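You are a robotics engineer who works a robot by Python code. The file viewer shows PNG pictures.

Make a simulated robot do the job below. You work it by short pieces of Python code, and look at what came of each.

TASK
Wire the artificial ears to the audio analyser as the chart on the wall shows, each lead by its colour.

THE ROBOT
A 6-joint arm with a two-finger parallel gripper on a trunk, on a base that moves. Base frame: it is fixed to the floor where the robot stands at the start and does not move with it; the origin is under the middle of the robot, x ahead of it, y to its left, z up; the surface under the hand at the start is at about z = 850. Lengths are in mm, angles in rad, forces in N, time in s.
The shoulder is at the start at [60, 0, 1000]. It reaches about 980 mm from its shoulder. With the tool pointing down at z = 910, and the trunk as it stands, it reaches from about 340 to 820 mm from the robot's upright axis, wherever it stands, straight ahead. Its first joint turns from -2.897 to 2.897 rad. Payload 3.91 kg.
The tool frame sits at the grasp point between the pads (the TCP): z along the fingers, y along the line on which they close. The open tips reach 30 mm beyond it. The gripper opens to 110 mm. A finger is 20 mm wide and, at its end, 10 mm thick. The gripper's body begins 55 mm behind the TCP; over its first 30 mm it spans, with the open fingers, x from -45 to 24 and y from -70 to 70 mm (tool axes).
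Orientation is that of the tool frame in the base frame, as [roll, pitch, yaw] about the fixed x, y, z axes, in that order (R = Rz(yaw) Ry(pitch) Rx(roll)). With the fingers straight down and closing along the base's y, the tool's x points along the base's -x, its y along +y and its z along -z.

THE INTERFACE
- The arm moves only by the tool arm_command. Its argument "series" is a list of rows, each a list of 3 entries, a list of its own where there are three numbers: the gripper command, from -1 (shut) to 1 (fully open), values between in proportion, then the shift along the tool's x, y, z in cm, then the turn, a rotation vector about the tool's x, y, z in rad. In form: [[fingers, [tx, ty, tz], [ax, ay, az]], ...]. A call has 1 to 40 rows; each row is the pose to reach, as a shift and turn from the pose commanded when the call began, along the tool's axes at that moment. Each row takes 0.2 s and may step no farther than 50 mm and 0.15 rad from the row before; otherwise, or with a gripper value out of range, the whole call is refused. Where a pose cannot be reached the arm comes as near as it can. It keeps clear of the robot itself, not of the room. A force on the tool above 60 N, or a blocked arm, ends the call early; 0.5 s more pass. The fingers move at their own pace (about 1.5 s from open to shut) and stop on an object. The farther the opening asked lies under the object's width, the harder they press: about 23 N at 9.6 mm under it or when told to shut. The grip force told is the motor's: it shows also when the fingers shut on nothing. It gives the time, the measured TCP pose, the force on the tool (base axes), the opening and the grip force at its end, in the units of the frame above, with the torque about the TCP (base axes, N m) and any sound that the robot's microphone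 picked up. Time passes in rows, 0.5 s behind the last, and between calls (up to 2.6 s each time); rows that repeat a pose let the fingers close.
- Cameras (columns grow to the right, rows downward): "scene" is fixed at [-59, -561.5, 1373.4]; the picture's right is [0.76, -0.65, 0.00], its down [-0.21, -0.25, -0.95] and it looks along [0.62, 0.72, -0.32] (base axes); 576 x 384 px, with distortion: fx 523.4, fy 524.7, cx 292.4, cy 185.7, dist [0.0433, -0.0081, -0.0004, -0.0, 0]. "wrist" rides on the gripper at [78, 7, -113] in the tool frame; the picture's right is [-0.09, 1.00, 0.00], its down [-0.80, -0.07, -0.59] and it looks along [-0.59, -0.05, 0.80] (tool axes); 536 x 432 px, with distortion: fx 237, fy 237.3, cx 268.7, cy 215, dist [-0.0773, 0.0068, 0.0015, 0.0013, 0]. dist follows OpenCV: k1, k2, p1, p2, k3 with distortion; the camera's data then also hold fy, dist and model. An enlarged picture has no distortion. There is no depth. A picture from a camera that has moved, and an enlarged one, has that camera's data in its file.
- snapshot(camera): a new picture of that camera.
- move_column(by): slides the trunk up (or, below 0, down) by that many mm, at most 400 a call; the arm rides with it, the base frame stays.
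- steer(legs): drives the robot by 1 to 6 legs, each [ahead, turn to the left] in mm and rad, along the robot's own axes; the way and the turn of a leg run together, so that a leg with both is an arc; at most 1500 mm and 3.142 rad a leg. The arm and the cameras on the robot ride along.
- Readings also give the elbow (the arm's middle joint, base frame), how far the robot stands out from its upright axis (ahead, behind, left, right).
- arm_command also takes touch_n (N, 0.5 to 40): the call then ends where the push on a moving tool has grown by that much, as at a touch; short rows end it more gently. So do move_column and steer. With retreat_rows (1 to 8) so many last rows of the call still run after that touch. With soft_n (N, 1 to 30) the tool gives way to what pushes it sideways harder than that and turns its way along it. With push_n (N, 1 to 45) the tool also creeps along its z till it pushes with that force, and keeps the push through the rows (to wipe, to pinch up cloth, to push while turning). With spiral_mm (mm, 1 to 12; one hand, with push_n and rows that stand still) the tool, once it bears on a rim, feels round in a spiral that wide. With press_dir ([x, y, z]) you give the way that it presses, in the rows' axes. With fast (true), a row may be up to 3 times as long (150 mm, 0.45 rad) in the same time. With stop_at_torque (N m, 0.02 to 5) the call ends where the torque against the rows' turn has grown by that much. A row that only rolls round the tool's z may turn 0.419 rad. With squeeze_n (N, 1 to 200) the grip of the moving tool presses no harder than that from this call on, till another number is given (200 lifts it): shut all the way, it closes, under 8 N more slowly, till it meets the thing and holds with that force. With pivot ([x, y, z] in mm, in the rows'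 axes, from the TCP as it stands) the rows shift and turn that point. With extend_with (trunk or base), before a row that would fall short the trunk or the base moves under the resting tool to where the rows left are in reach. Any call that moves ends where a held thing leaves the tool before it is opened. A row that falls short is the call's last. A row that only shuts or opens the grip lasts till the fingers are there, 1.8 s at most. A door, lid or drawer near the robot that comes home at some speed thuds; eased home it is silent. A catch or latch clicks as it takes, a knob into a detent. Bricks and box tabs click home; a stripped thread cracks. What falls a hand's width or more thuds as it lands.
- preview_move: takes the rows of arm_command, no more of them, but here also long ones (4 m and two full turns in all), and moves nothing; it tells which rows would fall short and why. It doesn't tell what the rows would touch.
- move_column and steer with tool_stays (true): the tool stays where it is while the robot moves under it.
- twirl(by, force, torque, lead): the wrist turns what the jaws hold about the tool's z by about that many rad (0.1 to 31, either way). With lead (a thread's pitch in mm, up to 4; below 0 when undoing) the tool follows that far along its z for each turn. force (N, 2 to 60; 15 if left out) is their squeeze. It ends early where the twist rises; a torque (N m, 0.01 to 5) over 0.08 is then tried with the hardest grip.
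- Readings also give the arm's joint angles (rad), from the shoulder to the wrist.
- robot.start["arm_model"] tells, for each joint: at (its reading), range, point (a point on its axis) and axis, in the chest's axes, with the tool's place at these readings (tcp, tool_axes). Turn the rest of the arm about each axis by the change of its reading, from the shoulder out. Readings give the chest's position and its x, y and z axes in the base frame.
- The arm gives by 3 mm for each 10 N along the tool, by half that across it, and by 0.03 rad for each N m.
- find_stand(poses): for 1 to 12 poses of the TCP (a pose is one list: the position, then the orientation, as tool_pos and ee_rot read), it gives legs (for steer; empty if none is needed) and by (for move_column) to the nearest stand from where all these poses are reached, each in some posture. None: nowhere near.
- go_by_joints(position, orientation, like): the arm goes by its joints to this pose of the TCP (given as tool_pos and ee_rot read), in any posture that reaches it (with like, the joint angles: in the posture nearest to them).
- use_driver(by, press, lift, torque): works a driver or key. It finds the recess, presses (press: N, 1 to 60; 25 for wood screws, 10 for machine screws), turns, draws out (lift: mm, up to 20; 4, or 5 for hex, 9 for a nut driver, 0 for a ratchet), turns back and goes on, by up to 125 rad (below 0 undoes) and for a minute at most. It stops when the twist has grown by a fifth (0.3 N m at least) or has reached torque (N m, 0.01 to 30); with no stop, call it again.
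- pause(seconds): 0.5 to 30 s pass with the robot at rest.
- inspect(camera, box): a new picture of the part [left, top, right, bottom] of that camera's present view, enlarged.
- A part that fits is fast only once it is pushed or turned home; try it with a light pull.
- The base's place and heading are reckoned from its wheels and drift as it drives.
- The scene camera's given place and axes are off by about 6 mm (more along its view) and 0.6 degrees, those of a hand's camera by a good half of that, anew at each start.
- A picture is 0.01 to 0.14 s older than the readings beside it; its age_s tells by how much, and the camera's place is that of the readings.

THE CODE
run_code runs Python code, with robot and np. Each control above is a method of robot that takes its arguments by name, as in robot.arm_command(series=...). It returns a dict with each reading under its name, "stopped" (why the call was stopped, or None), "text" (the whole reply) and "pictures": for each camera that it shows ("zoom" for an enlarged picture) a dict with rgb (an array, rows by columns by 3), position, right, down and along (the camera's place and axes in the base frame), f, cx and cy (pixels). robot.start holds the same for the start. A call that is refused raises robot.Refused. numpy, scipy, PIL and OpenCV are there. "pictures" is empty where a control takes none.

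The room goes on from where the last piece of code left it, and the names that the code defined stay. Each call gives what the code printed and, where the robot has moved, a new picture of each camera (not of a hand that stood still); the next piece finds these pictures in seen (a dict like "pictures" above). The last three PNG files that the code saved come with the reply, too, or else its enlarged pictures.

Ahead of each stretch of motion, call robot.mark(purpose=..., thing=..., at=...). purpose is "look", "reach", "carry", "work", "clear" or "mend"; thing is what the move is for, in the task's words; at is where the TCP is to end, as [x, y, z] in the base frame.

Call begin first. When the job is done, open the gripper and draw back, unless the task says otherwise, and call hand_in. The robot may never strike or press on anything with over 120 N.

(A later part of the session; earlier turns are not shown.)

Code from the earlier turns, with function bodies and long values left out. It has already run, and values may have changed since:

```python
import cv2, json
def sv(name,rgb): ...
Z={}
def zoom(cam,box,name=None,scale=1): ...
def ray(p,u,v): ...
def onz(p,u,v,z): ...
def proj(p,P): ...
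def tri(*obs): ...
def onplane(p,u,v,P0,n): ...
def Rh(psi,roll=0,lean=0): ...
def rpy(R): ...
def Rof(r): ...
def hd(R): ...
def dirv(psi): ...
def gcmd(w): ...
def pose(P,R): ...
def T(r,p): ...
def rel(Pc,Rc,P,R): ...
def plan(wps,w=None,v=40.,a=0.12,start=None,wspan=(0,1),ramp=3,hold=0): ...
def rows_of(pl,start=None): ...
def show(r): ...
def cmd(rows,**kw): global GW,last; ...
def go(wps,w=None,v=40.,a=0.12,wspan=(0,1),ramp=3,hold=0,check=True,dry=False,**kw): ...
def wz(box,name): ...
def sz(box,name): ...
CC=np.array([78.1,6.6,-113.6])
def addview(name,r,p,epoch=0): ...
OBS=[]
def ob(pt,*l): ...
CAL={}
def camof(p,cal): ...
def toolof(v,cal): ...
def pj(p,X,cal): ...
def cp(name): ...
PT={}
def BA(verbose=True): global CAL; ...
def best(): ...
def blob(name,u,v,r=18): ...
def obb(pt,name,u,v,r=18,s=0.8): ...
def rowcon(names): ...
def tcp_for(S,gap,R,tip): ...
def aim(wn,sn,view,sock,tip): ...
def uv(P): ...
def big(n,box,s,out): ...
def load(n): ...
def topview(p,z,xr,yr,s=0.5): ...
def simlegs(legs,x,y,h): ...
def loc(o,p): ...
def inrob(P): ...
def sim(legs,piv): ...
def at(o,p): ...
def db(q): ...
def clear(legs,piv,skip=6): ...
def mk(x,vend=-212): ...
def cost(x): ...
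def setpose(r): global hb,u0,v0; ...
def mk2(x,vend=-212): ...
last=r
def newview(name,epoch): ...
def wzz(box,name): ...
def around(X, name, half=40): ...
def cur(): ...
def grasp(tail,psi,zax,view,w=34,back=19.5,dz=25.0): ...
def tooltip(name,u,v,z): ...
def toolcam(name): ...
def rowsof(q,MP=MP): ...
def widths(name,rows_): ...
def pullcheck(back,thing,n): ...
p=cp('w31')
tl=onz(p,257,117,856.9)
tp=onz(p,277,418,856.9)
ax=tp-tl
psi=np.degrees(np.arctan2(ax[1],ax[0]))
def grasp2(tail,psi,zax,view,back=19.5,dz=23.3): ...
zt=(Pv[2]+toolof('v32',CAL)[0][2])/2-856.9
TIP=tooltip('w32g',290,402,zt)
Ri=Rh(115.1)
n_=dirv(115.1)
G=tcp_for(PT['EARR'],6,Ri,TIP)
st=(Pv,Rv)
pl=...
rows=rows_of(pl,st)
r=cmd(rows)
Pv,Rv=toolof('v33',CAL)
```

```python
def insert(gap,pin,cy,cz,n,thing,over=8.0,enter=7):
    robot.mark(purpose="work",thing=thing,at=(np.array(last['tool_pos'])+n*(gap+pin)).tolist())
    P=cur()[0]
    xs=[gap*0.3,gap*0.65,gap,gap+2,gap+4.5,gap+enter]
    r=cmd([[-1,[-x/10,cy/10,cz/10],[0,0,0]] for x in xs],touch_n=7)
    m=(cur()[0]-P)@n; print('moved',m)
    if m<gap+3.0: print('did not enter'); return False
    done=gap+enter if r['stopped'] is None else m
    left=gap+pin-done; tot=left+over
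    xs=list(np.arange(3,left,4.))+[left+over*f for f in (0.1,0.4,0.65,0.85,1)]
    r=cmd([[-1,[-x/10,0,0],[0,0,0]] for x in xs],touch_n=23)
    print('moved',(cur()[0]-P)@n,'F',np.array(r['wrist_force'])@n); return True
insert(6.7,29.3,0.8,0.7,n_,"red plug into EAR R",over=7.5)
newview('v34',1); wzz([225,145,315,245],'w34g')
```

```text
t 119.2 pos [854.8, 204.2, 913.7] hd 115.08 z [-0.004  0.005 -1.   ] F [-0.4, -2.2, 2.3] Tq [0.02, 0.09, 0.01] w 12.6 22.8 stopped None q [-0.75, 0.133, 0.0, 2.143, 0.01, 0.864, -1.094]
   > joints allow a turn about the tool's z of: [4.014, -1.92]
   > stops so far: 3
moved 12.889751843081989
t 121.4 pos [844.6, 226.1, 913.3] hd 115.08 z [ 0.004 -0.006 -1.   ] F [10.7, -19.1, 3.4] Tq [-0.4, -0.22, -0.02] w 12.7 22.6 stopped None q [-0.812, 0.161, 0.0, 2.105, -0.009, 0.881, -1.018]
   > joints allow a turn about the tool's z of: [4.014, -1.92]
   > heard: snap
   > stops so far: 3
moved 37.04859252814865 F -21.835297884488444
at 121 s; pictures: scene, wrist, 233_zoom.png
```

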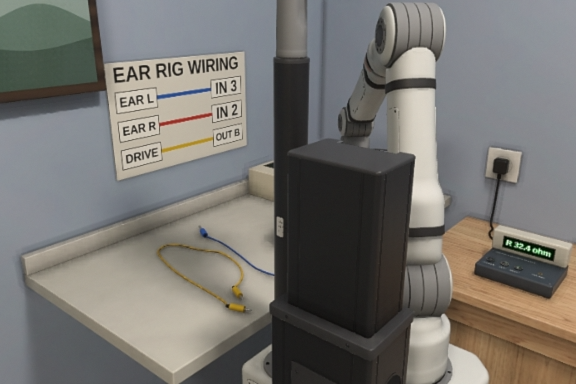

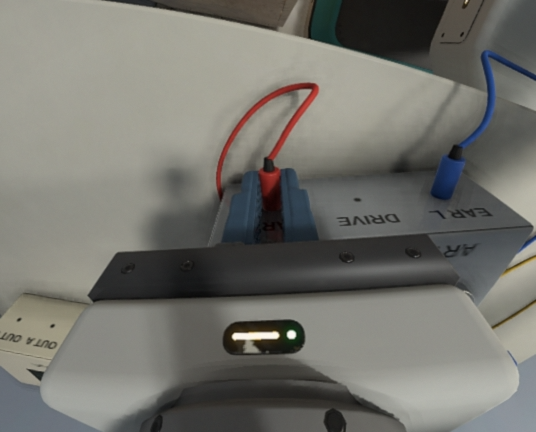

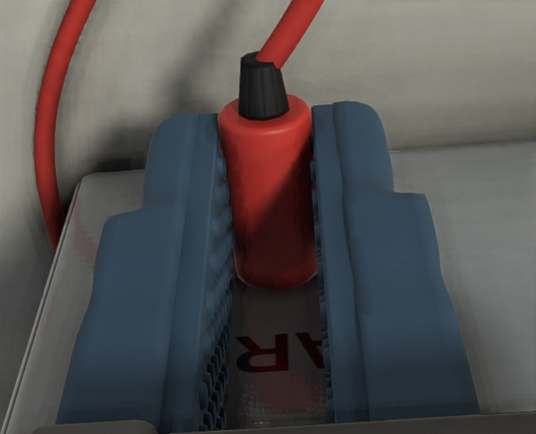

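```python
pullcheck(7.9,"red plug in EAR R",n_)
newview('v35',1); wzz([318,170,398,234],'w35d'); print(pj(Z['w35d'],PT['DRIVE'],CAL))
sz([185,215,233,247],'s35'); sz([140,200,280,325],'s35b')
```

```text
t 122.5 pos [844.8, 225.9, 912.8] hd 115.14 z [-0.001  0.005 -1.   ] F [-2.5, 0.3, 2.7] Tq [0.0, 0.07, 0.06] w 12.6 22.9 stopped None q [-0.801, 0.157, 0.0, 2.11, 0.007, 0.873, -1.042]
   > mean force: [-1.9, 0.38, 2.67]
   > joints allow a turn about the tool's z of: [4.014, -1.92]
   > stops so far: 3
moved -0.26565919158313145 pull 1.3321691965668168
[[240.658 215.704]]
at 123 s; pictures: scene, wrist, 237_zoom.png, 238_zoom.png, 239_zoom.png
```

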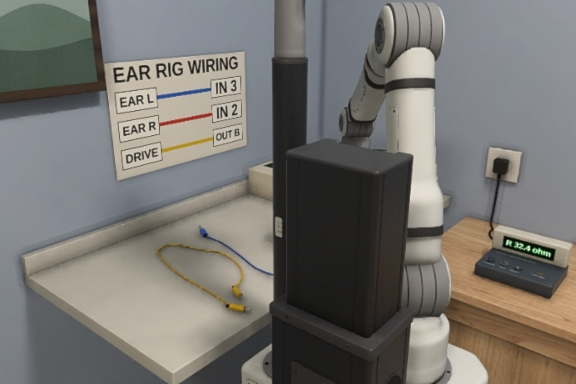

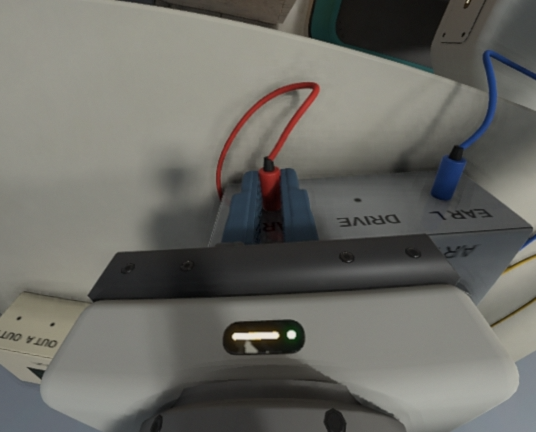

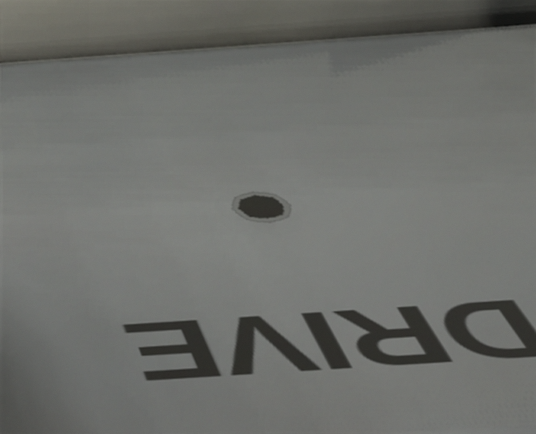

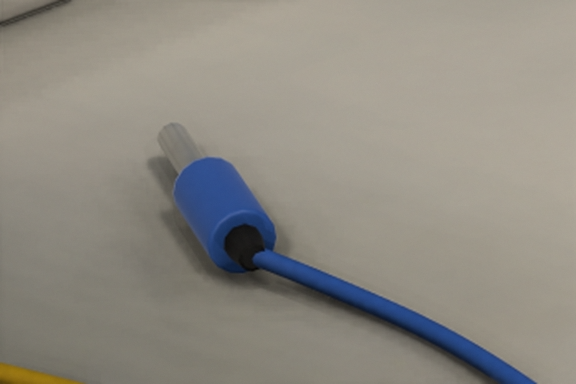

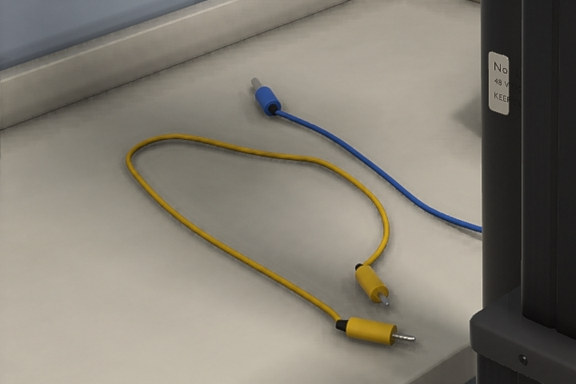

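```python
P=cur()[0]; r=cmd([[-1,[0.09,0,0],[0,0,0]]]*3); print('moved',(cur()[0]-P)@n_,'pull',np.array(r['wrist_force'])@n_)
obb('DRIVE','w35d',262,207,36,1.5); ob('EARR',('w33',272,284,3))
BA(['EARL','DRIVE','EARR','IN3','OUTB'])
p=cp('s35'); tl=onz(p,254,257,856.9); tp=onz(p,172,133,856.9); ax=tp-tl; psi=np.degrees(np.arctan2(ax[1],ax[0])); print(tl,tp,psi,np.linalg.norm(ax))
G=tl+19.5*dirv(psi); G[2]=880.2
robot.mark(purpose="clear",thing="red plug in EAR R",at=(np.array(last['tool_pos'])+[0,0,50]).tolist())
r=cmd([[gcmd(30),[-0.12,0,0],[0,0,0]]]*3)
robot.mark(purpose="reach",thing="blue lead's free plug",at=(G+[13,-2,0]).tolist())
P,R=cur()
r=go([(P+[4,-8,55],Rh(115)),([790,235,1050],Rh(108)),([640,345,1045],Rh(92)),(G+[8,-4,90],Rh(psi)),(G+[0,0,42],Rh(psi))],w=34,v=38)
if r: newview('v36',1); wzz([215,115,325,215],'w36')
```

```text
t 123.2 pos [845.4, 226.6, 912.9] hd 115.14 z [-0.002  0.009 -1.   ] F [-2.5, 4.1, 3.3] Tq [0.09, 0.04, 0.01] w 12.6 23.0 stopped None q [-0.799, 0.155, 0.0, 2.114, 0.009, 0.869, -1.044]
   > mean force: [-2.65, 3.2, 2.32]
   > joints allow a turn about the tool's z of: [4.014, -1.92]
   > stops so far: 3
moved 0.3819359712862842 pull 4.773330632809148
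cost 36.3220455442696 156
s [ 2.093 -2.694  4.038] [-0.375  0.572 -0.195] +- [1.697 1.671 1.596] [0.072 0.093 0.077]
w [ 0.064 -1.177 -0.609] [ 0.236  0.047 -0.26 ] +- [0.361 0.26  0.522] [0.079 0.082 0.071]
fing [0.056 0.232 0.039] [] +- [0.138 0.145 0.296] []
e1 [-12.529   3.906  -0.206] [0.164] +- [0.828 0.753 0.623] [0.111]
DRIVE [772.663 217.602 889.32 ] [0.603 0.667 0.697]
EARL [718.42  192.131 889.333] [0.53  0.62  0.693]
EARR [826.951 243.173 889.323] [0.717 0.756 0.701]
IN3 [931.807 496.773 888.949] [0.911 0.897 0.734]
OUTB [1069.857  518.633  888.995] [1.195 1.118 0.74 ]
[532.482 412.842 856.9  ] [552.262 475.1   856.9  ] 72.37452034328953 65.32546829603453
t 123.9 pos [845.6, 225.7, 911.4] hd 115.08 z [ 0.005  0.005 -1.   ] F [0.8, -0.4, -0.7] Tq [0.02, 0.01, 0.03] w 29.8 0.1 stopped None q [-0.806, 0.157, 0.0, 2.114, -0.002, 0.867, -1.031]
   > mean force: [-0.27, -0.23, 0.01]
   > joints allow a turn about the tool's z of: [4.014, -1.92]
   > stops so far: 3
t 128.0 pos [550.6, 427.4, 926.1] hd 72.11 z [-0.006 -0.    -1.   ] F [0.4, 0.7, 1.0] Tq [-0.01, 0.0, -0.02] w 33.8 0.0 stopped None q [-1.517, 0.44, 0.0, 1.655, 0.007, 1.047, 0.426]
   > joints allow a turn about the tool's z of: [2.443, -3.316]
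   > stops so far: 3
at 128 s; pictures: scene, wrist, 246_zoom.png
```

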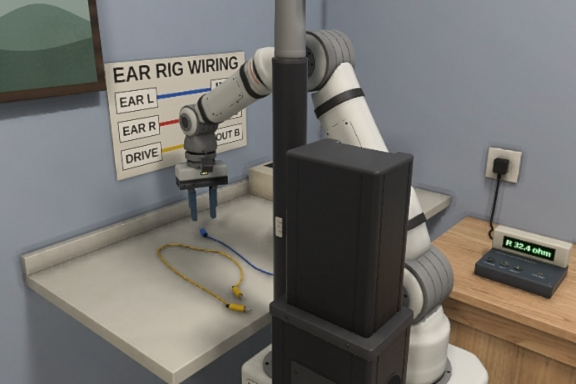

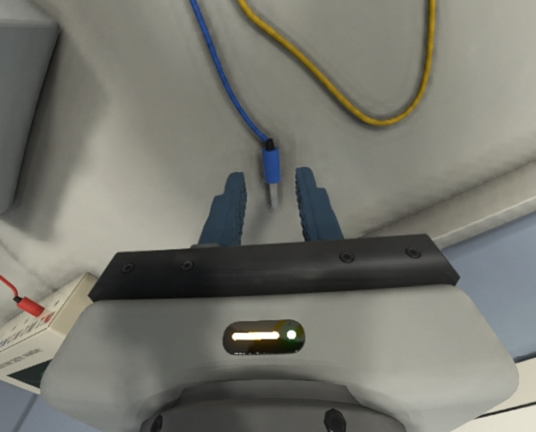

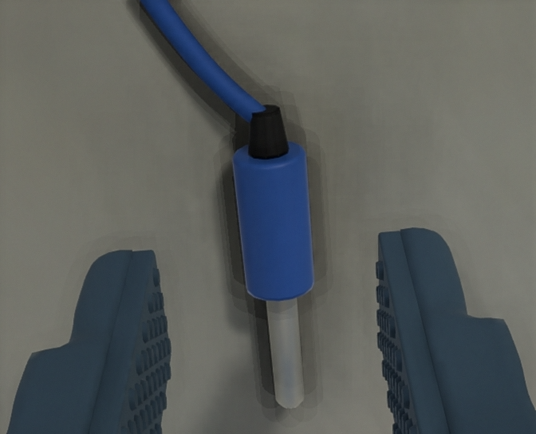

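```python
print(np.array(last['tool_pos']),Z['w36']['position']-Rof(last)@CC)
p=cp('w36'); tl2=onz(p,266,110,856.9); tp2=onz(p,289,402,856.9); ax=tp2-tl2; psi2=np.degrees(np.arctan2(ax[1],ax[0])); print(tl2,tp2,psi2,np.linalg.norm(ax))
r=grasp2(tl2,(psi+psi2)/2,856.9,'v36')
newview('v37',1); wzz([225,145,315,245],'w37'); print(toolof('v37',CAL)[0]); sz([185,215,233,247],'s37')
```

```text
[550.6 427.4 926.1] [552.895 426.776 925.909]
[532.75  413.952 856.9  ] [552.663 475.486 856.9  ] 72.06753201362721 64.67635351832251
t 129.4 pos [551.3, 429.9, 880.3] hd 72.11 z [-0.005  0.002 -1.   ] F [0.1, 0.9, 3.1] Tq [0.02, -0.05, 0.01] w 33.2 0.1 stopped None q [-1.517, 0.497, 0.0, 1.7, 0.007, 0.944, 0.426]
   > joints allow a turn about the tool's z of: [2.443, -3.316]
   > stops so far: 3
[538.612 432.841 880.45 ]
at 129 s; pictures: scene, wrist, 250_zoom.png, 251_zoom.png
```

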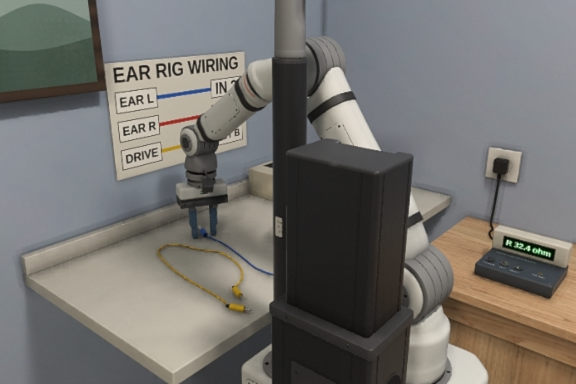

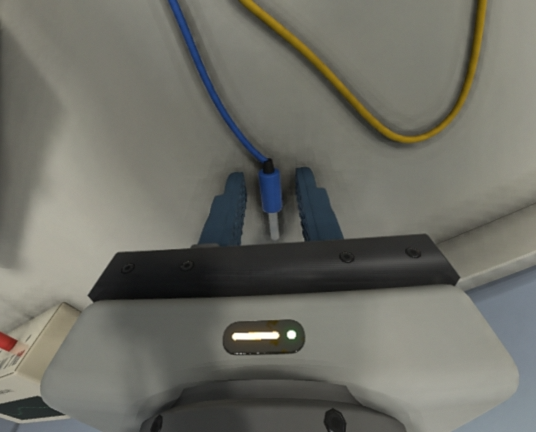

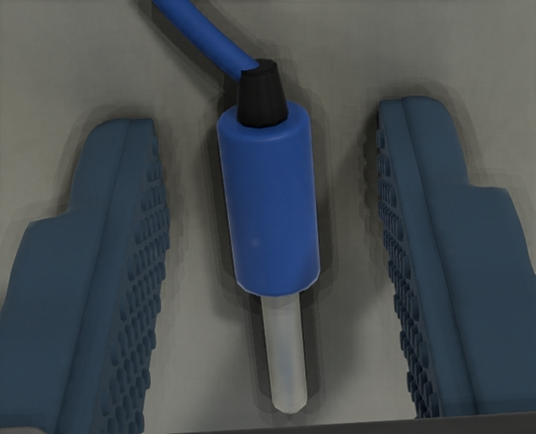

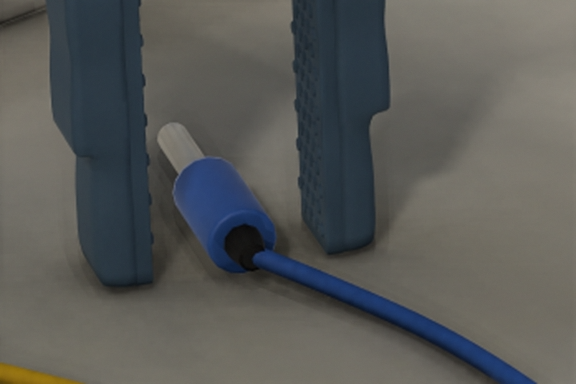

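```python
r=cmd([[-1,[0,0,0],[0,0,0]]]); newview('v37g',1); wzz([225,145,315,245],'w37g')
robot.mark(purpose="carry",thing="blue plug to IN 3",at=[952,443,912])
P,R=cur()
r=go([(P+[6,0,26],Rh(74)),([680,422,928],Rh(86)),([835,412,942],Rh(97))],v=30,hold=1)
newview('v38',1); wzz([225,145,315,245],'w38g')
```

```text
t 130.3 pos [551.2, 429.7, 880.2] hd 72.17 z [-0.     0.001 -1.   ] F [0.5, -0.4, 3.8] Tq [-0.04, -0.03, -0.01] w 12.7 22.9 stopped None q [-1.52, 0.496, 0.0, 1.7, 0.0, 0.942, 0.431]
   > mean force: [1.32, -0.15, 3.16]
   > joints allow a turn about the tool's z of: [2.443, -3.316]
   > stops so far: 3
t 133.9 pos [848.1, 408.0, 941.4] hd 97.15 z [-0.    -0.001 -1.   ] F [0.2, 0.3, 0.3] Tq [0.01, 0.04, 0.0] w 12.7 23.2 stopped None q [-0.981, 0.487, 0.0, 1.532, 0.0, 1.124, -0.543]
   > joints allow a turn about the tool's z of: [3.491, -2.443]
   > stops so far: 3
at 134 s; pictures: scene, wrist, 255_zoom.png, 259_zoom.png
```

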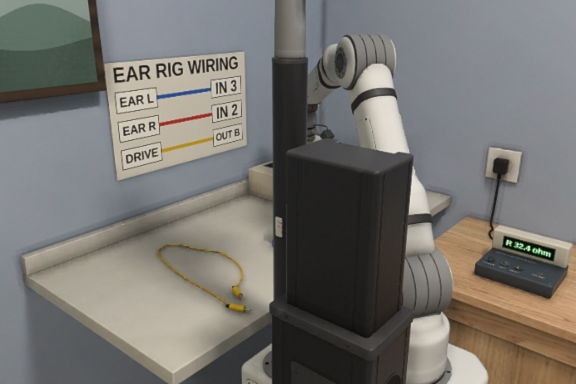

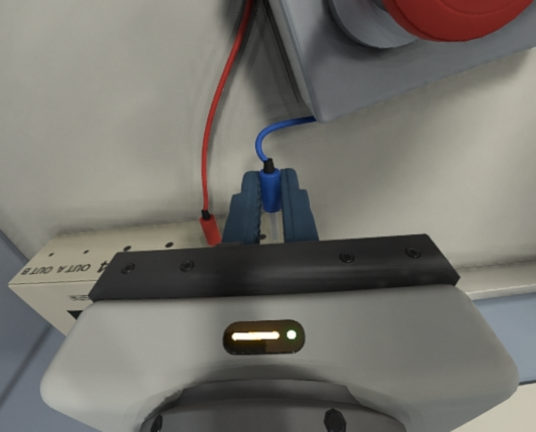

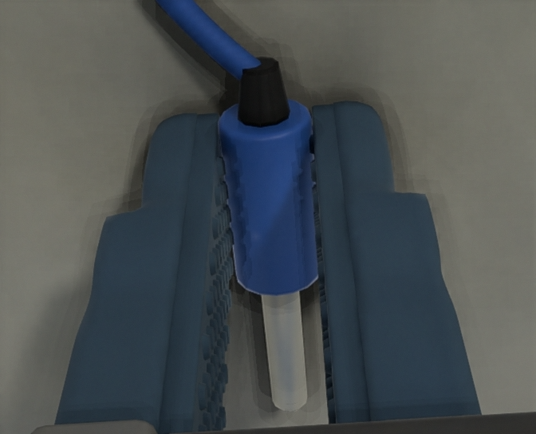

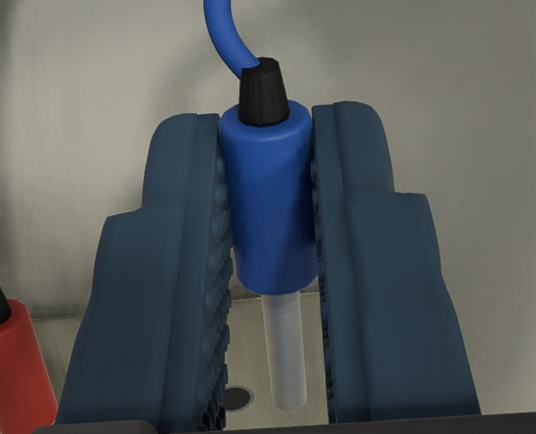

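```python
TIP=tooltip('w38g',290,406,23.1); print(TIP,tooltip('w38g',261,64,23.1))
Ri=Rh(99.0); n_=dirv(99.0); G=tcp_for(PT['IN3'],5,Ri,TIP); print(G)
st=toolof('v38',CAL); M_=np.array([925,421,939.])
r=cmd(rows_of(plan([(M_,Ri)],v=25,start=st,ramp=1),st))
if np.linalg.norm(r['wrist_force'])<3:
    st=(M_,Ri); r=cmd(rows_of(plan([(G-n_*11+[0,0,9],Ri),(G,Ri)],v=6,start=st,ramp=1,hold=1),st),touch_n=5)
newview('v39',1); wzz([225,145,315,245],'w39g'); wzz([256,222,296,254],'w39')
```

```text
[-45.47   -0.162  23.1  ] [19.899  0.127 23.1  ]
[939.542 446.899 912.049]
t 135.3 pos [938.4, 417.9, 938.8] hd 98.70 z [ 0.003  0.003 -1.   ] F [-0.7, -0.7, -1.0] Tq [0.0, 0.05, -0.06] w 12.7 22.9 stopped None q [-0.855, 0.613, 0.0, 1.326, -0.002, 1.197, -0.696]
   > joints allow a turn about the tool's z of: [3.665, -2.269]
   > stops so far: 3
t 137.7 pos [953.3, 443.1, 911.2] hd 98.70 z [ 0.005  0.003 -1.   ] F [-1.8, -1.0, 0.2] Tq [-0.01, 0.02, -0.04] w 12.7 23.0 stopped None q [-0.857, 0.709, 0.0, 1.236, -0.002, 1.194, -0.695]
   > joints allow a turn about the tool's z of: [3.665, -2.269]
   > stops so far: 3
at 138 s; pictures: scene, wrist, 264_zoom.png, 265_zoom.png
```

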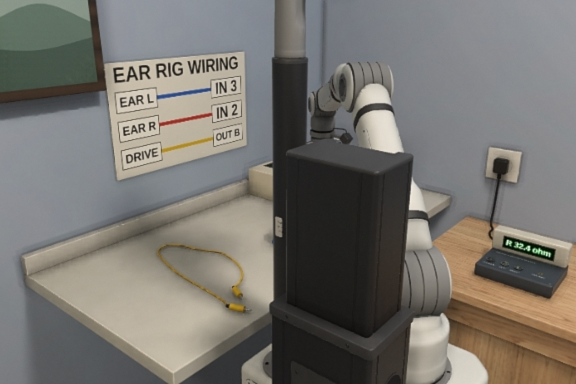

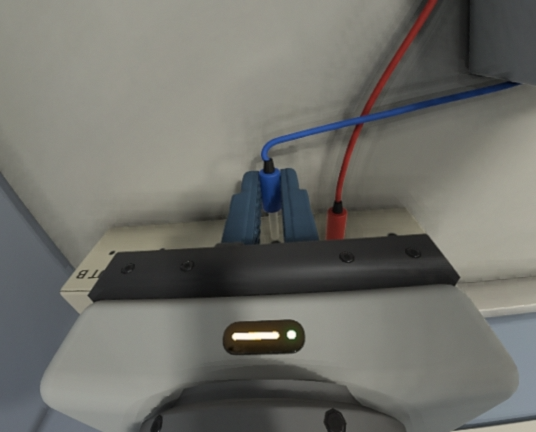

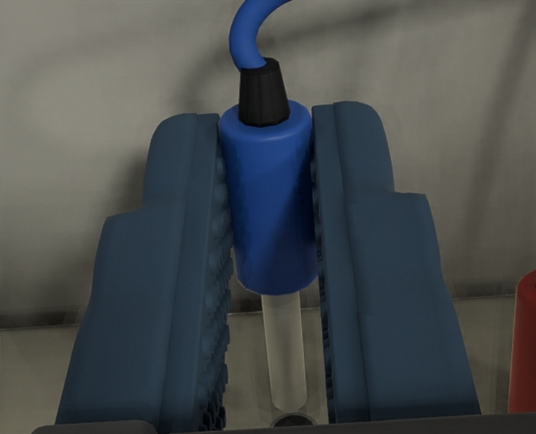

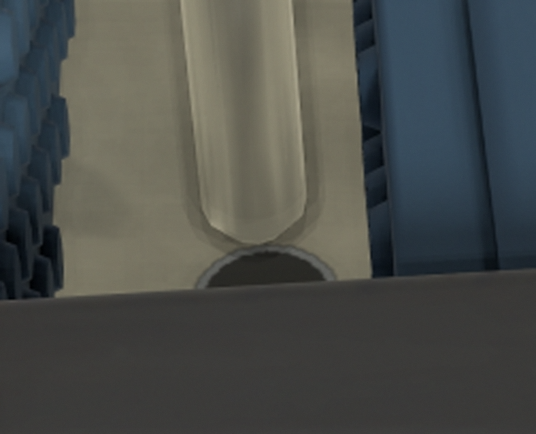

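```python
r=robot.pause(seconds=0.5); show(r)
sz([255,215,303,262],'s39'); wzz([240,60,536,200],'w39c')
print(r.get('mean force'))
```

```text
t 138.2 pos [953.4, 442.9, 911.1] hd 98.70 z [ 0.005  0.003 -1.   ] F [-1.5, -0.5, 0.2] Tq [0.01, 0.04, -0.05] w 12.7 23.1 stopped None q [-0.855, 0.709, 0.0, 1.236, -0.002, 1.194, -0.695]
   > mean force: [-1.33, -0.29, 0.02]
   > stops so far: 3
[-1.33, -0.29, 0.02]
at 138 s; pictures: scene, wrist, 268_zoom.png, 269_zoom.png
```

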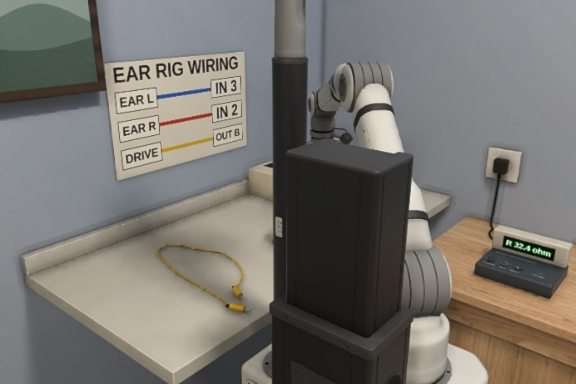

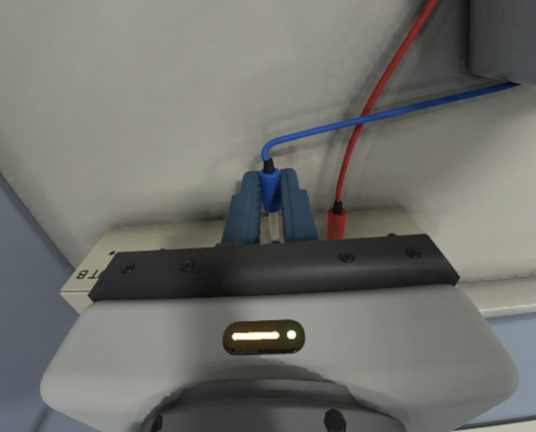

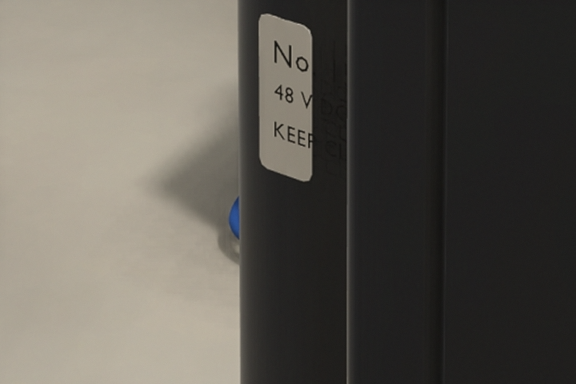

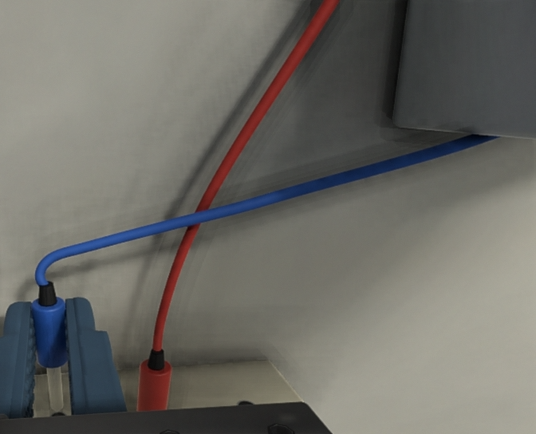

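```python
robot.mark(purpose="work",thing="blue lead, slack drawn round the ear box",at=(np.array(last['tool_pos'])+24*dirv(9)).tolist())
Ppre=cur()[0]
r=cmd([[-1,[0.1*min(1,y/8),-y/10,0],[0,0,0]] for y in (4,8,12,16,20,24,24,24,24)],touch_n=3)
print('moved',(cur()[0]-Ppre)@dirv(9))
newview('v40',1); wzz([240,60,536,200],'w40c')
```

```text
t 139.7 pos [964.0, 442.5, 912.1] hd 98.70 z [ 0.005  0.003 -1.   ] F [-1.5, 0.2, 0.0] Tq [0.0, 0.01, -0.02] w 12.7 22.5 stopped stopped in row 5: the force on the tool changed by as much as was asked; the commanded pose now lies on the row's line, as far along as the tool got q [-0.841, 0.728, 0.0, 1.203, -0.003, 1.208, -0.709]
   > joints allow a turn about the tool's z of: [3.665, -2.269]
   > stops so far: 3
   > stopped in row 5: the force on the tool changed by as much as was asked; the commanded pose now lies on the row's line, as far along as the tool got
moved 10.480859482306316
at 140 s; pictures: scene, wrist, 273_zoom.png
```

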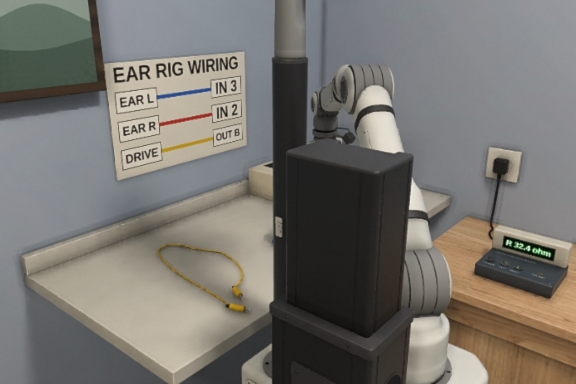

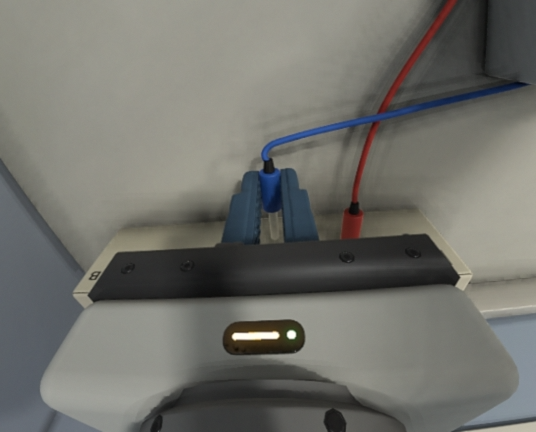

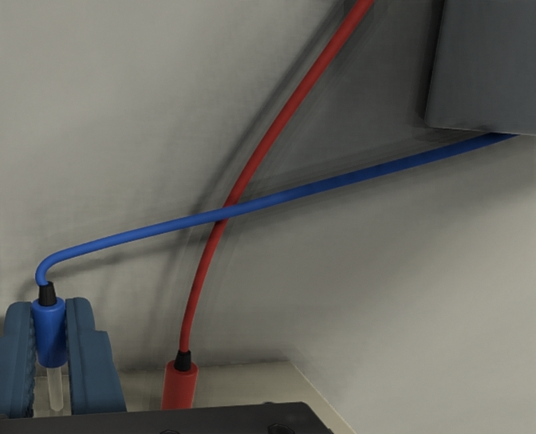

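```python
robot.mark(purpose="mend",thing="blue lead, too taut round the box: lifted to lay it over the top",at=[748,266,1385])
wp=[([938,422,946],Rh(99)),([830,400,1035],Rh(99)),([715,335,1170],Rh(97,0,-8)),([680,305,1255],Rh(95,0,-18))]
r=go(wp,v=34,hold=2)
```

```text
t 143.5 pos [692.4, 304.0, 1257.3] hd 94.51 z [-0.028  0.308 -0.951] F [0.1, 0.2, -0.6] Tq [0.0, 0.0, -0.03] w 12.7 23.0 stopped None q [-1.173, -0.077, 0.0, 1.44, 0.098, 1.48, -0.302]
   > mean force: [-0.4, 0.16, -0.25]
   > joints allow a turn about the tool's z of: [3.316, -2.618]
   > stops so far: 3
at 144 s; pictures: scene, wrist
```

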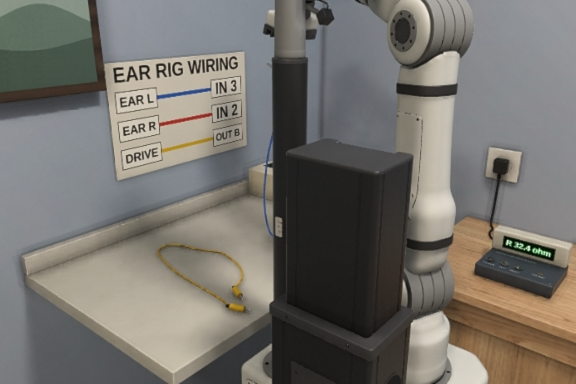

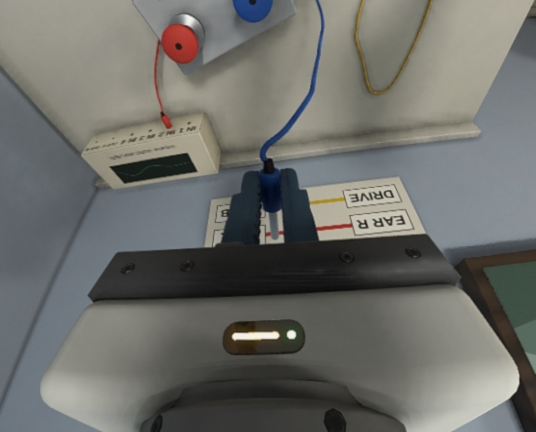

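```python
r=go([([705,275,1335],Rh(95,0,-22)),([755,255,1385],Rh(95,0,-25))],v=25,hold=3)
sz([230,0,330,260],'s41'); newview('v41',1); wzz([140,0,400,200],'w41')
```

```text
t 146.2 pos [766.2, 251.3, 1385.5] hd 94.86 z [-0.032  0.419 -0.907] F [-0.1, -0.3, -1.0] Tq [-0.01, 0.04, -0.01] w 12.7 23.0 stopped None q [-0.885, -0.023, 0.0, 1.019, 0.243, 1.773, -0.506]
   > mean force: [0.08, -0.14, -0.12]
   > joints allow a turn about the tool's z of: [3.491, -2.443]
   > stops so far: 3
at 146 s; pictures: scene, wrist, 280_zoom.png, 282_zoom.png
```

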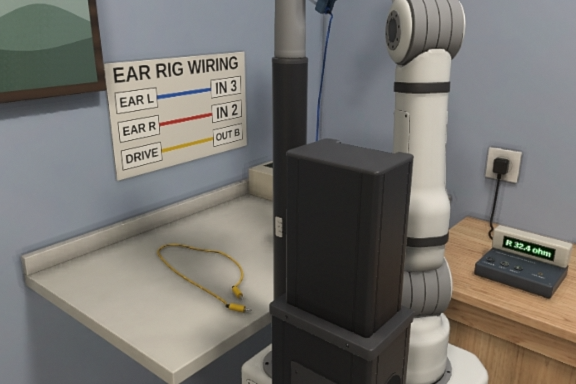

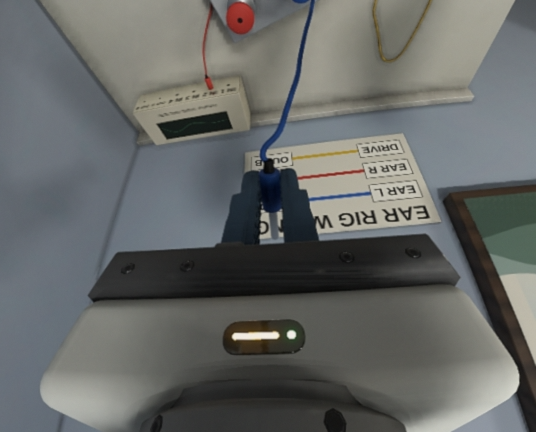

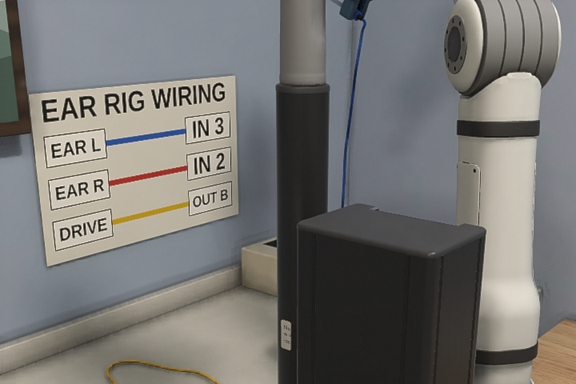

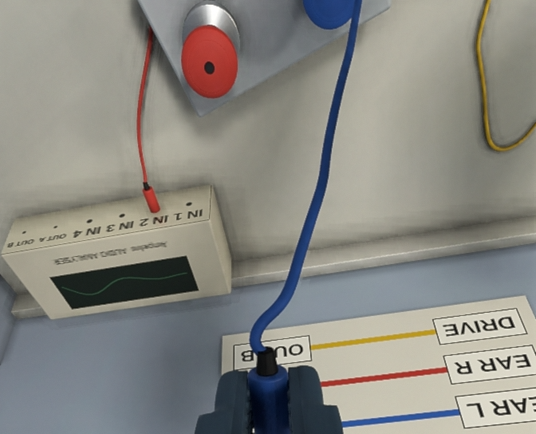

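```python
sc=cp('s41'); wc=cp('w41')
wcv=np.array([(262,340),(258,325),(285,295),(303,245),(322,185),(332,130),(345,70),(353,30),(358,0)],float); wd=np.stack([np.interp(np.linspace(0,8,300),range(9),wcv[:,i]) for i in (0,1)],1)
for q in [(362,40),(356,80),(348,130),(345,170),(343,205)]:
    res=[tri((sc,*q),(wc,*w_)) for w_ in wd]; k=int(np.argmin([x[1][0] for x in res])); print(q,res[k],k)
robot.mark(purpose="carry",thing="blue plug to IN 3, lead laid between the ears",at=[952,443,912])
r=go([([790,300,1335],Rh(97,0,-12)),([820,345,1250],Rh(99,0,0))],v=25,hold=2)
newview('v42',1); wzz([180,0,460,200],'w42')
```

```text
(362, 40) (array([ 743.653,  233.575, 1327.311]), [0.0, 0.0]) 101
(356, 80) (array([ 729.292,  228.856, 1274.357]), [0.0, 0.0]) 168
(348, 130) (array([ 714.94 ,  227.792, 1206.467]), [0.1, 0.1]) 222
(345, 170) (array([ 703.257,  219.791, 1152.07 ]), [0.0, 0.0]) 294
(343, 205) (array([ 698.653,  226.5  , 1102.789]), [6.6, 6.6]) 299
t 149.0 pos [834.1, 341.7, 1248.3] hd 99.04 z [-0.003  0.006 -1.   ] F [1.3, -0.6, -0.5] Tq [0.01, -0.03, -0.01] w 12.7 22.7 stopped None q [-0.951, 0.319, 0.0, 0.942, 0.005, 1.876, -0.604]
   > mean force: [-0.37, 0.54, 0.28]
   > joints allow a turn about the tool's z of: [3.491, -2.269]
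   > stops so far: 3
at 149 s; pictures: scene, wrist, 287_zoom.png
```

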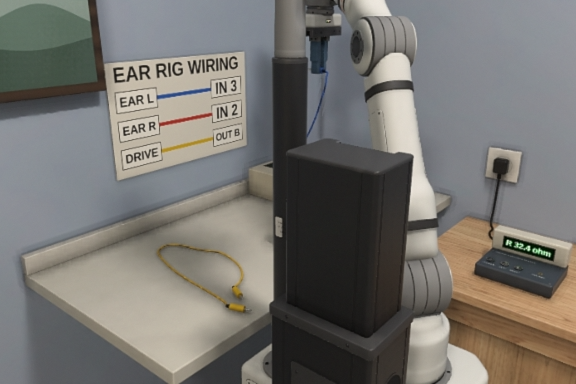

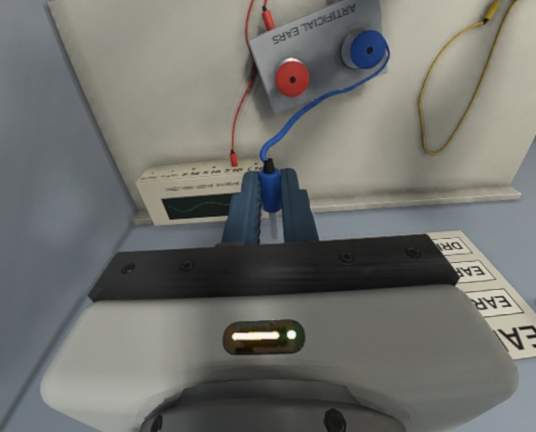

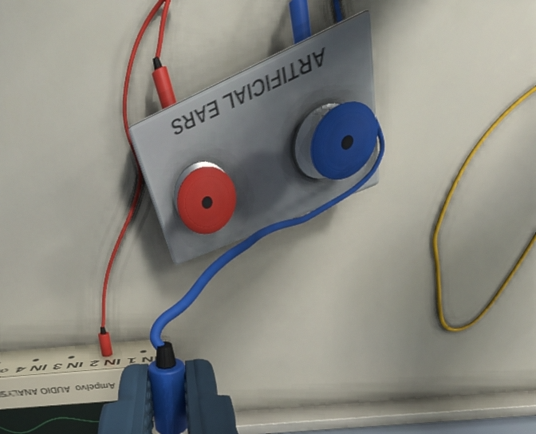

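```python
r=go([([900,402,1160],Rh(99)),([943,418,1050],Rh(99)),([950,424,975],Rh(99))],v=28,hold=3)
newview('v43',1); wzz([240,0,536,200],'w43'); wzz([225,145,315,245],'w43g')
```

```text
t 152.7 pos [963.2, 419.6, 975.0] hd 98.98 z [-0.001 -0.003 -1.   ] F [1.1, 0.2, 0.7] Tq [0.01, -0.01, -0.02] w 12.7 23.1 stopped None q [-0.822, 0.634, 0.0, 1.194, -0.002, 1.318, -0.733]
   > mean force: [-0.08, 0.0, -0.52]
   > joints allow a turn about the tool's z of: [3.665, -2.269]
   > stops so far: 3
at 153 s; pictures: scene, wrist, 292_zoom.png, 293_zoom.png
```

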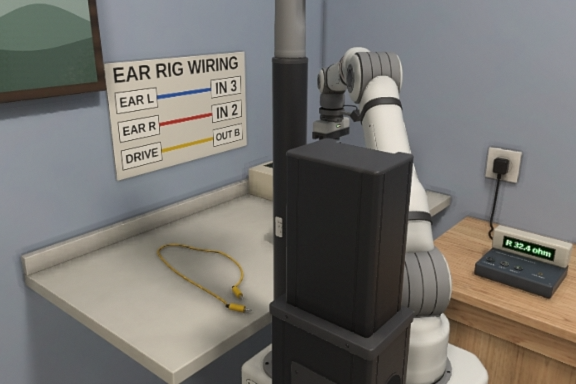

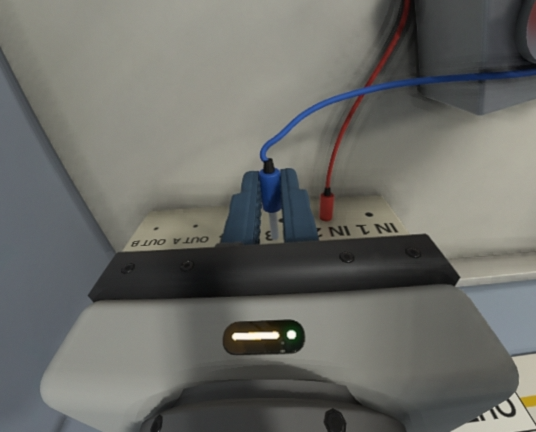

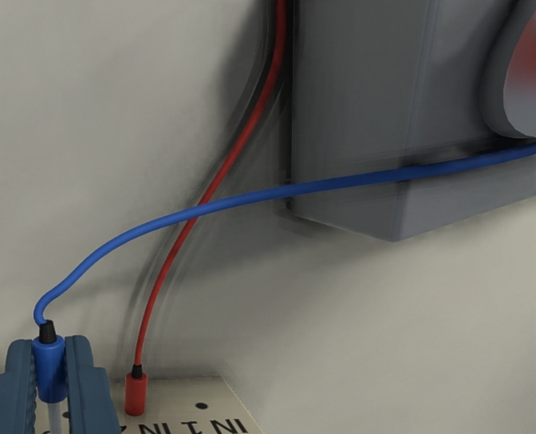

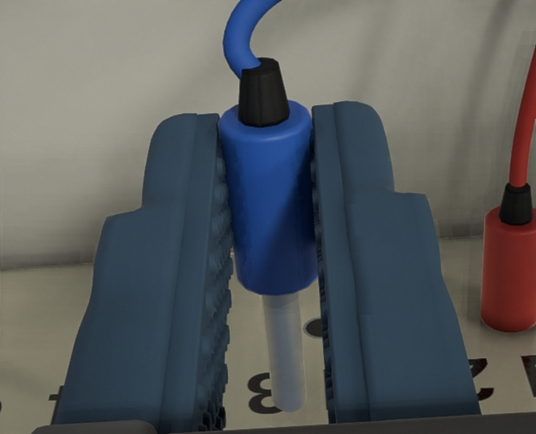

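```python
def find(pt,name,rad=22,br=26,s=1.2):
    u,v=pj(Z[name],PT[pt],CAL)[0]; g=cv2.GaussianBlur(Z[name]['rgb'].astype(float).mean(2),(0,0),3); u,v=int(u),int(v)
    sub=g[v-rad:v+rad,u-rad:u+rad]; j,i=np.unravel_index(sub.argmin(),sub.shape); obb(pt,name,u-rad+i,v-rad+j,br,s); print(pt,(u,v),np.round(OBS[-1][2:4],1))
wzz([140,200,220,255],'w43o'); find('OUTA','w43o'); find('OUTB','w43o'); wzz([330,185,410,245],'w43i'); find('IN1','w43i',22,36)
BA(['IN3','OUTB'])
G=tcp_for(PT['IN3'],5,Ri,TIP); st=toolof('v43',CAL)
r=cmd(rows_of(plan([(G-n_*12+[2,0,14],Ri),(G,Ri)],v=18,start=st,ramp=2,hold=3),st))
newview('v44',1); wzz([225,145,315,245],'w44g'); wzz([256,222,296,254],'w44')
```

```text
OUTA (379, 200) [376.1 206. ]
OUTB (115, 218) [111.8 223.6]
blob moved w43i (np.int64(260), np.int64(219)) (np.float64(256.2541742351753), np.float64(214.9605492677047))
IN1 (260, 211) [256.3 215. ]
cost 37.51434609741948 162
s [ 2.083 -2.856  4.024] [-0.372  0.568 -0.197] +- [1.692 1.653 1.593] [0.071 0.092 0.077]
w [ 0.059 -1.195 -0.597] [ 0.234  0.056 -0.257] +- [0.36  0.259 0.52 ] [0.079 0.082 0.07 ]
fing [0.053 0.23  0.038] [] +- [0.138 0.145 0.296] []
e1 [-12.482   3.945  -0.295] [0.15] +- [0.822 0.747 0.617] [0.106]
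IN3 [932.013 497.053 888.848] [0.898 0.878 0.731]
OUTB [1070.219  518.99   888.894] [1.153 1.086 0.736]
t 154.6 pos [950.8, 444.6, 913.4] hd 98.98 z [-0.002 -0.003 -1.   ] F [0.0, -0.4, 0.7] Tq [0.02, 0.04, -0.01] w 12.7 22.9 stopped None q [-0.859, 0.716, 0.0, 1.218, -0.002, 1.211, -0.698]
   > mean force: [-0.06, -0.35, -0.31]
   > joints allow a turn about the tool's z of: [3.665, -2.269]
   > stops so far: 3
at 155 s; pictures: scene, wrist, 296_zoom.png, 299_zoom.png, 300_zoom.png
```

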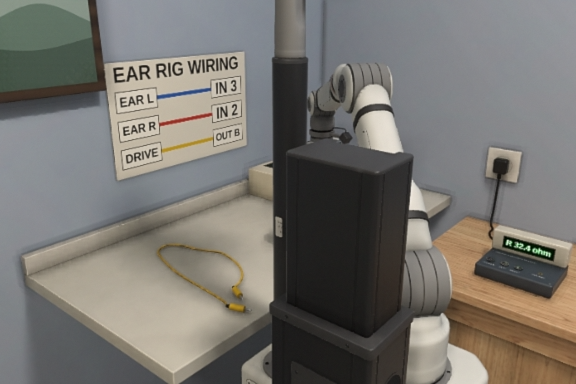

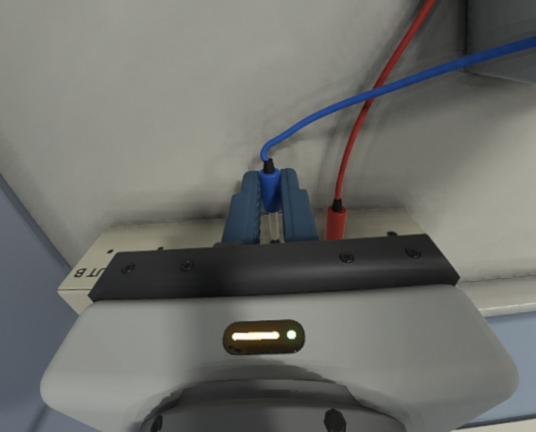

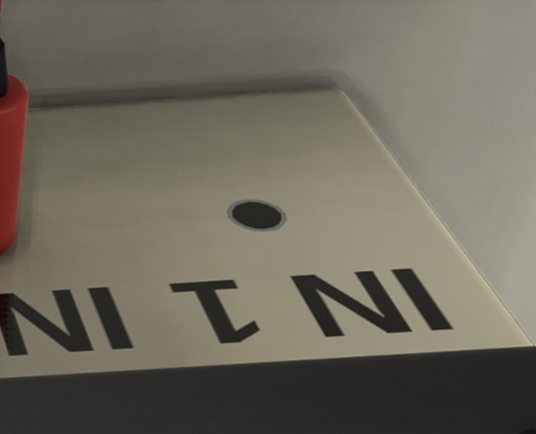

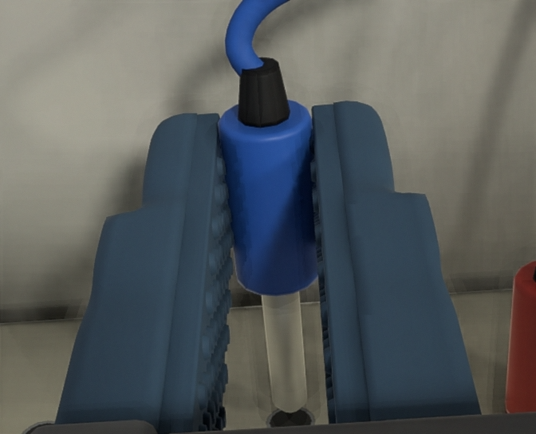

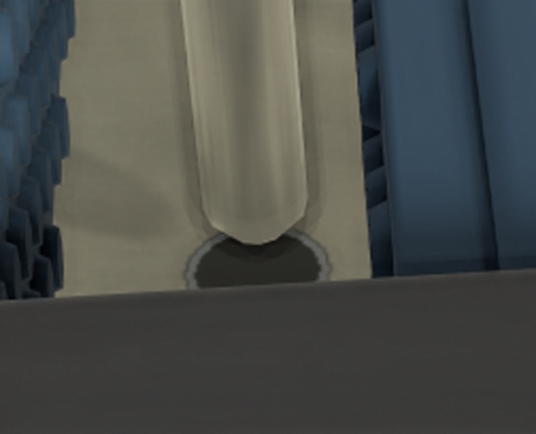

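```python
Pv,Rv=toolof('v44',CAL); a1=Rv.T@(PT['IN3']-Pv); a2=Rv.T@(onplane(cp('w44'),258,271,PT['IN3'],n_)-Pv); print(Pv,a1,a2,TIP)
print('foot line',[round(float((onz(cp('w44g'),*q,850)-PT['IN3'])@n_),1) for q in [(10,322),(70,319),(480,294)]],[round(float((onz(cp('w39g'),*q,850)-PT['IN3'])@n_),1) for q in [(10,328),(70,325),(480,297)]])
sk=(a1+a2)/2; cz=sk[2]-TIP[2]; cy=a2[1]-TIP[1]; gap=TIP[0]-sk[0]; print(gap,cy,cz)
insert(gap,29.5,cy,cz,n_,"blue plug into IN 3",over=7.5)
newview('v45',1); wzz([225,145,315,245],'w45g')
```

```text
[938.939 447.771 912.316] [-49.869  -0.991  23.23 ] [-49.872  -0.305  23.777] [-45.47   -0.162  23.1  ]
foot line [1.2, 1.4, 2.0] [1.8, 2.1, 1.7]
4.400577128900466 -0.1434240685929317 0.4035677261573092
t 156.3 pos [951.1, 453.3, 911.8] hd 98.70 z [ 0.003 -0.003 -1.   ] F [1.4, -1.9, 3.0] Tq [0.03, -0.03, -0.11] w 12.7 23.7 stopped None q [-0.867, 0.735, 0.0, 1.185, -0.003, 1.222, -0.682]
   > joints allow a turn about the tool's z of: [3.665, -2.269]
   > stops so far: 3
moved 8.550280678647905
t 158.5 pos [946.6, 478.4, 913.9] hd 98.70 z [ 0.001 -0.013 -1.   ] F [3.9, -15.4, 3.6] Tq [-0.2, -0.09, -0.02] w 12.7 23.1 stopped None q [-0.894, 0.801, 0.0, 1.063, -0.009, 1.288, -0.656]
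   > joints allow a turn about the tool's z of: [3.665, -2.269]
   > heard: snap
   > stops so far: 3
moved 34.04376474480027 F -15.820494858822022
at 159 s; pictures: scene, wrist, 305_zoom.png
```

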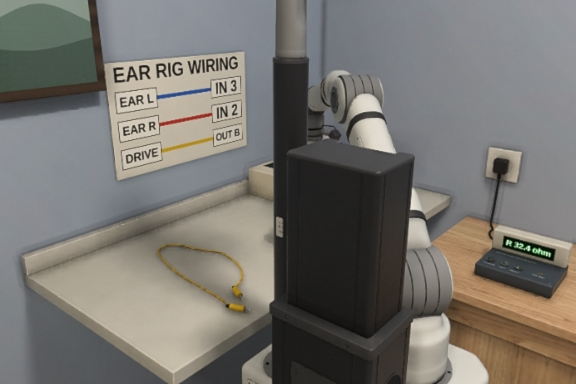

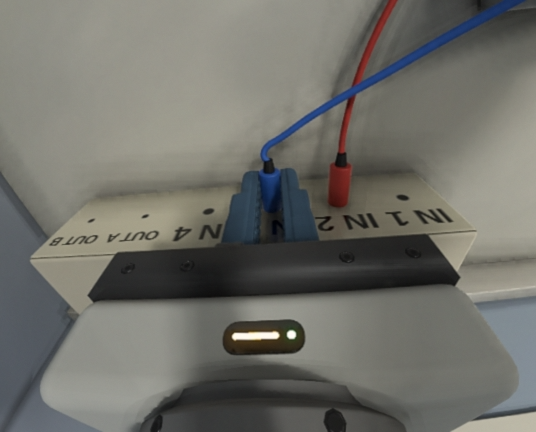

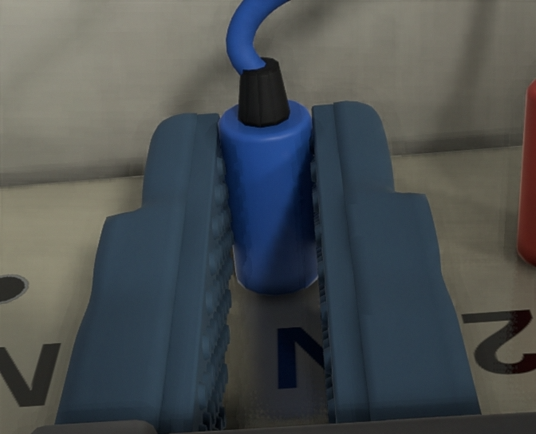

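```python
pullcheck(8.8,"blue plug in IN 3",n_)
newview('v46',1); wzz([70,195,170,250],'w46o'); find('OUTA','w46o'); find('OUTB','w46o'); sz([200,265,272,325],'s46y')
```

```text
t 159.6 pos [946.4, 478.0, 913.4] hd 98.53 z [ 0.003  0.003 -1.   ] F [2.3, 5.2, 0.7] Tq [0.09, -0.04, -0.13] w 12.7 22.8 stopped None q [-0.89, 0.785, 0.0, 1.089, -0.002, 1.262, -0.66]
   > mean force: [2.43, 5.21, 0.91]
   > joints allow a turn about the tool's z of: [3.665, -2.269]
   > stops so far: 3
moved -0.36447022367626664 pull 4.776180101502185
OUTA (411, 184) [410.1 186.4]
OUTB (124, 205) [123.3 207.3]
at 160 s; pictures: scene, wrist, 309_zoom.png, 310_zoom.png
```

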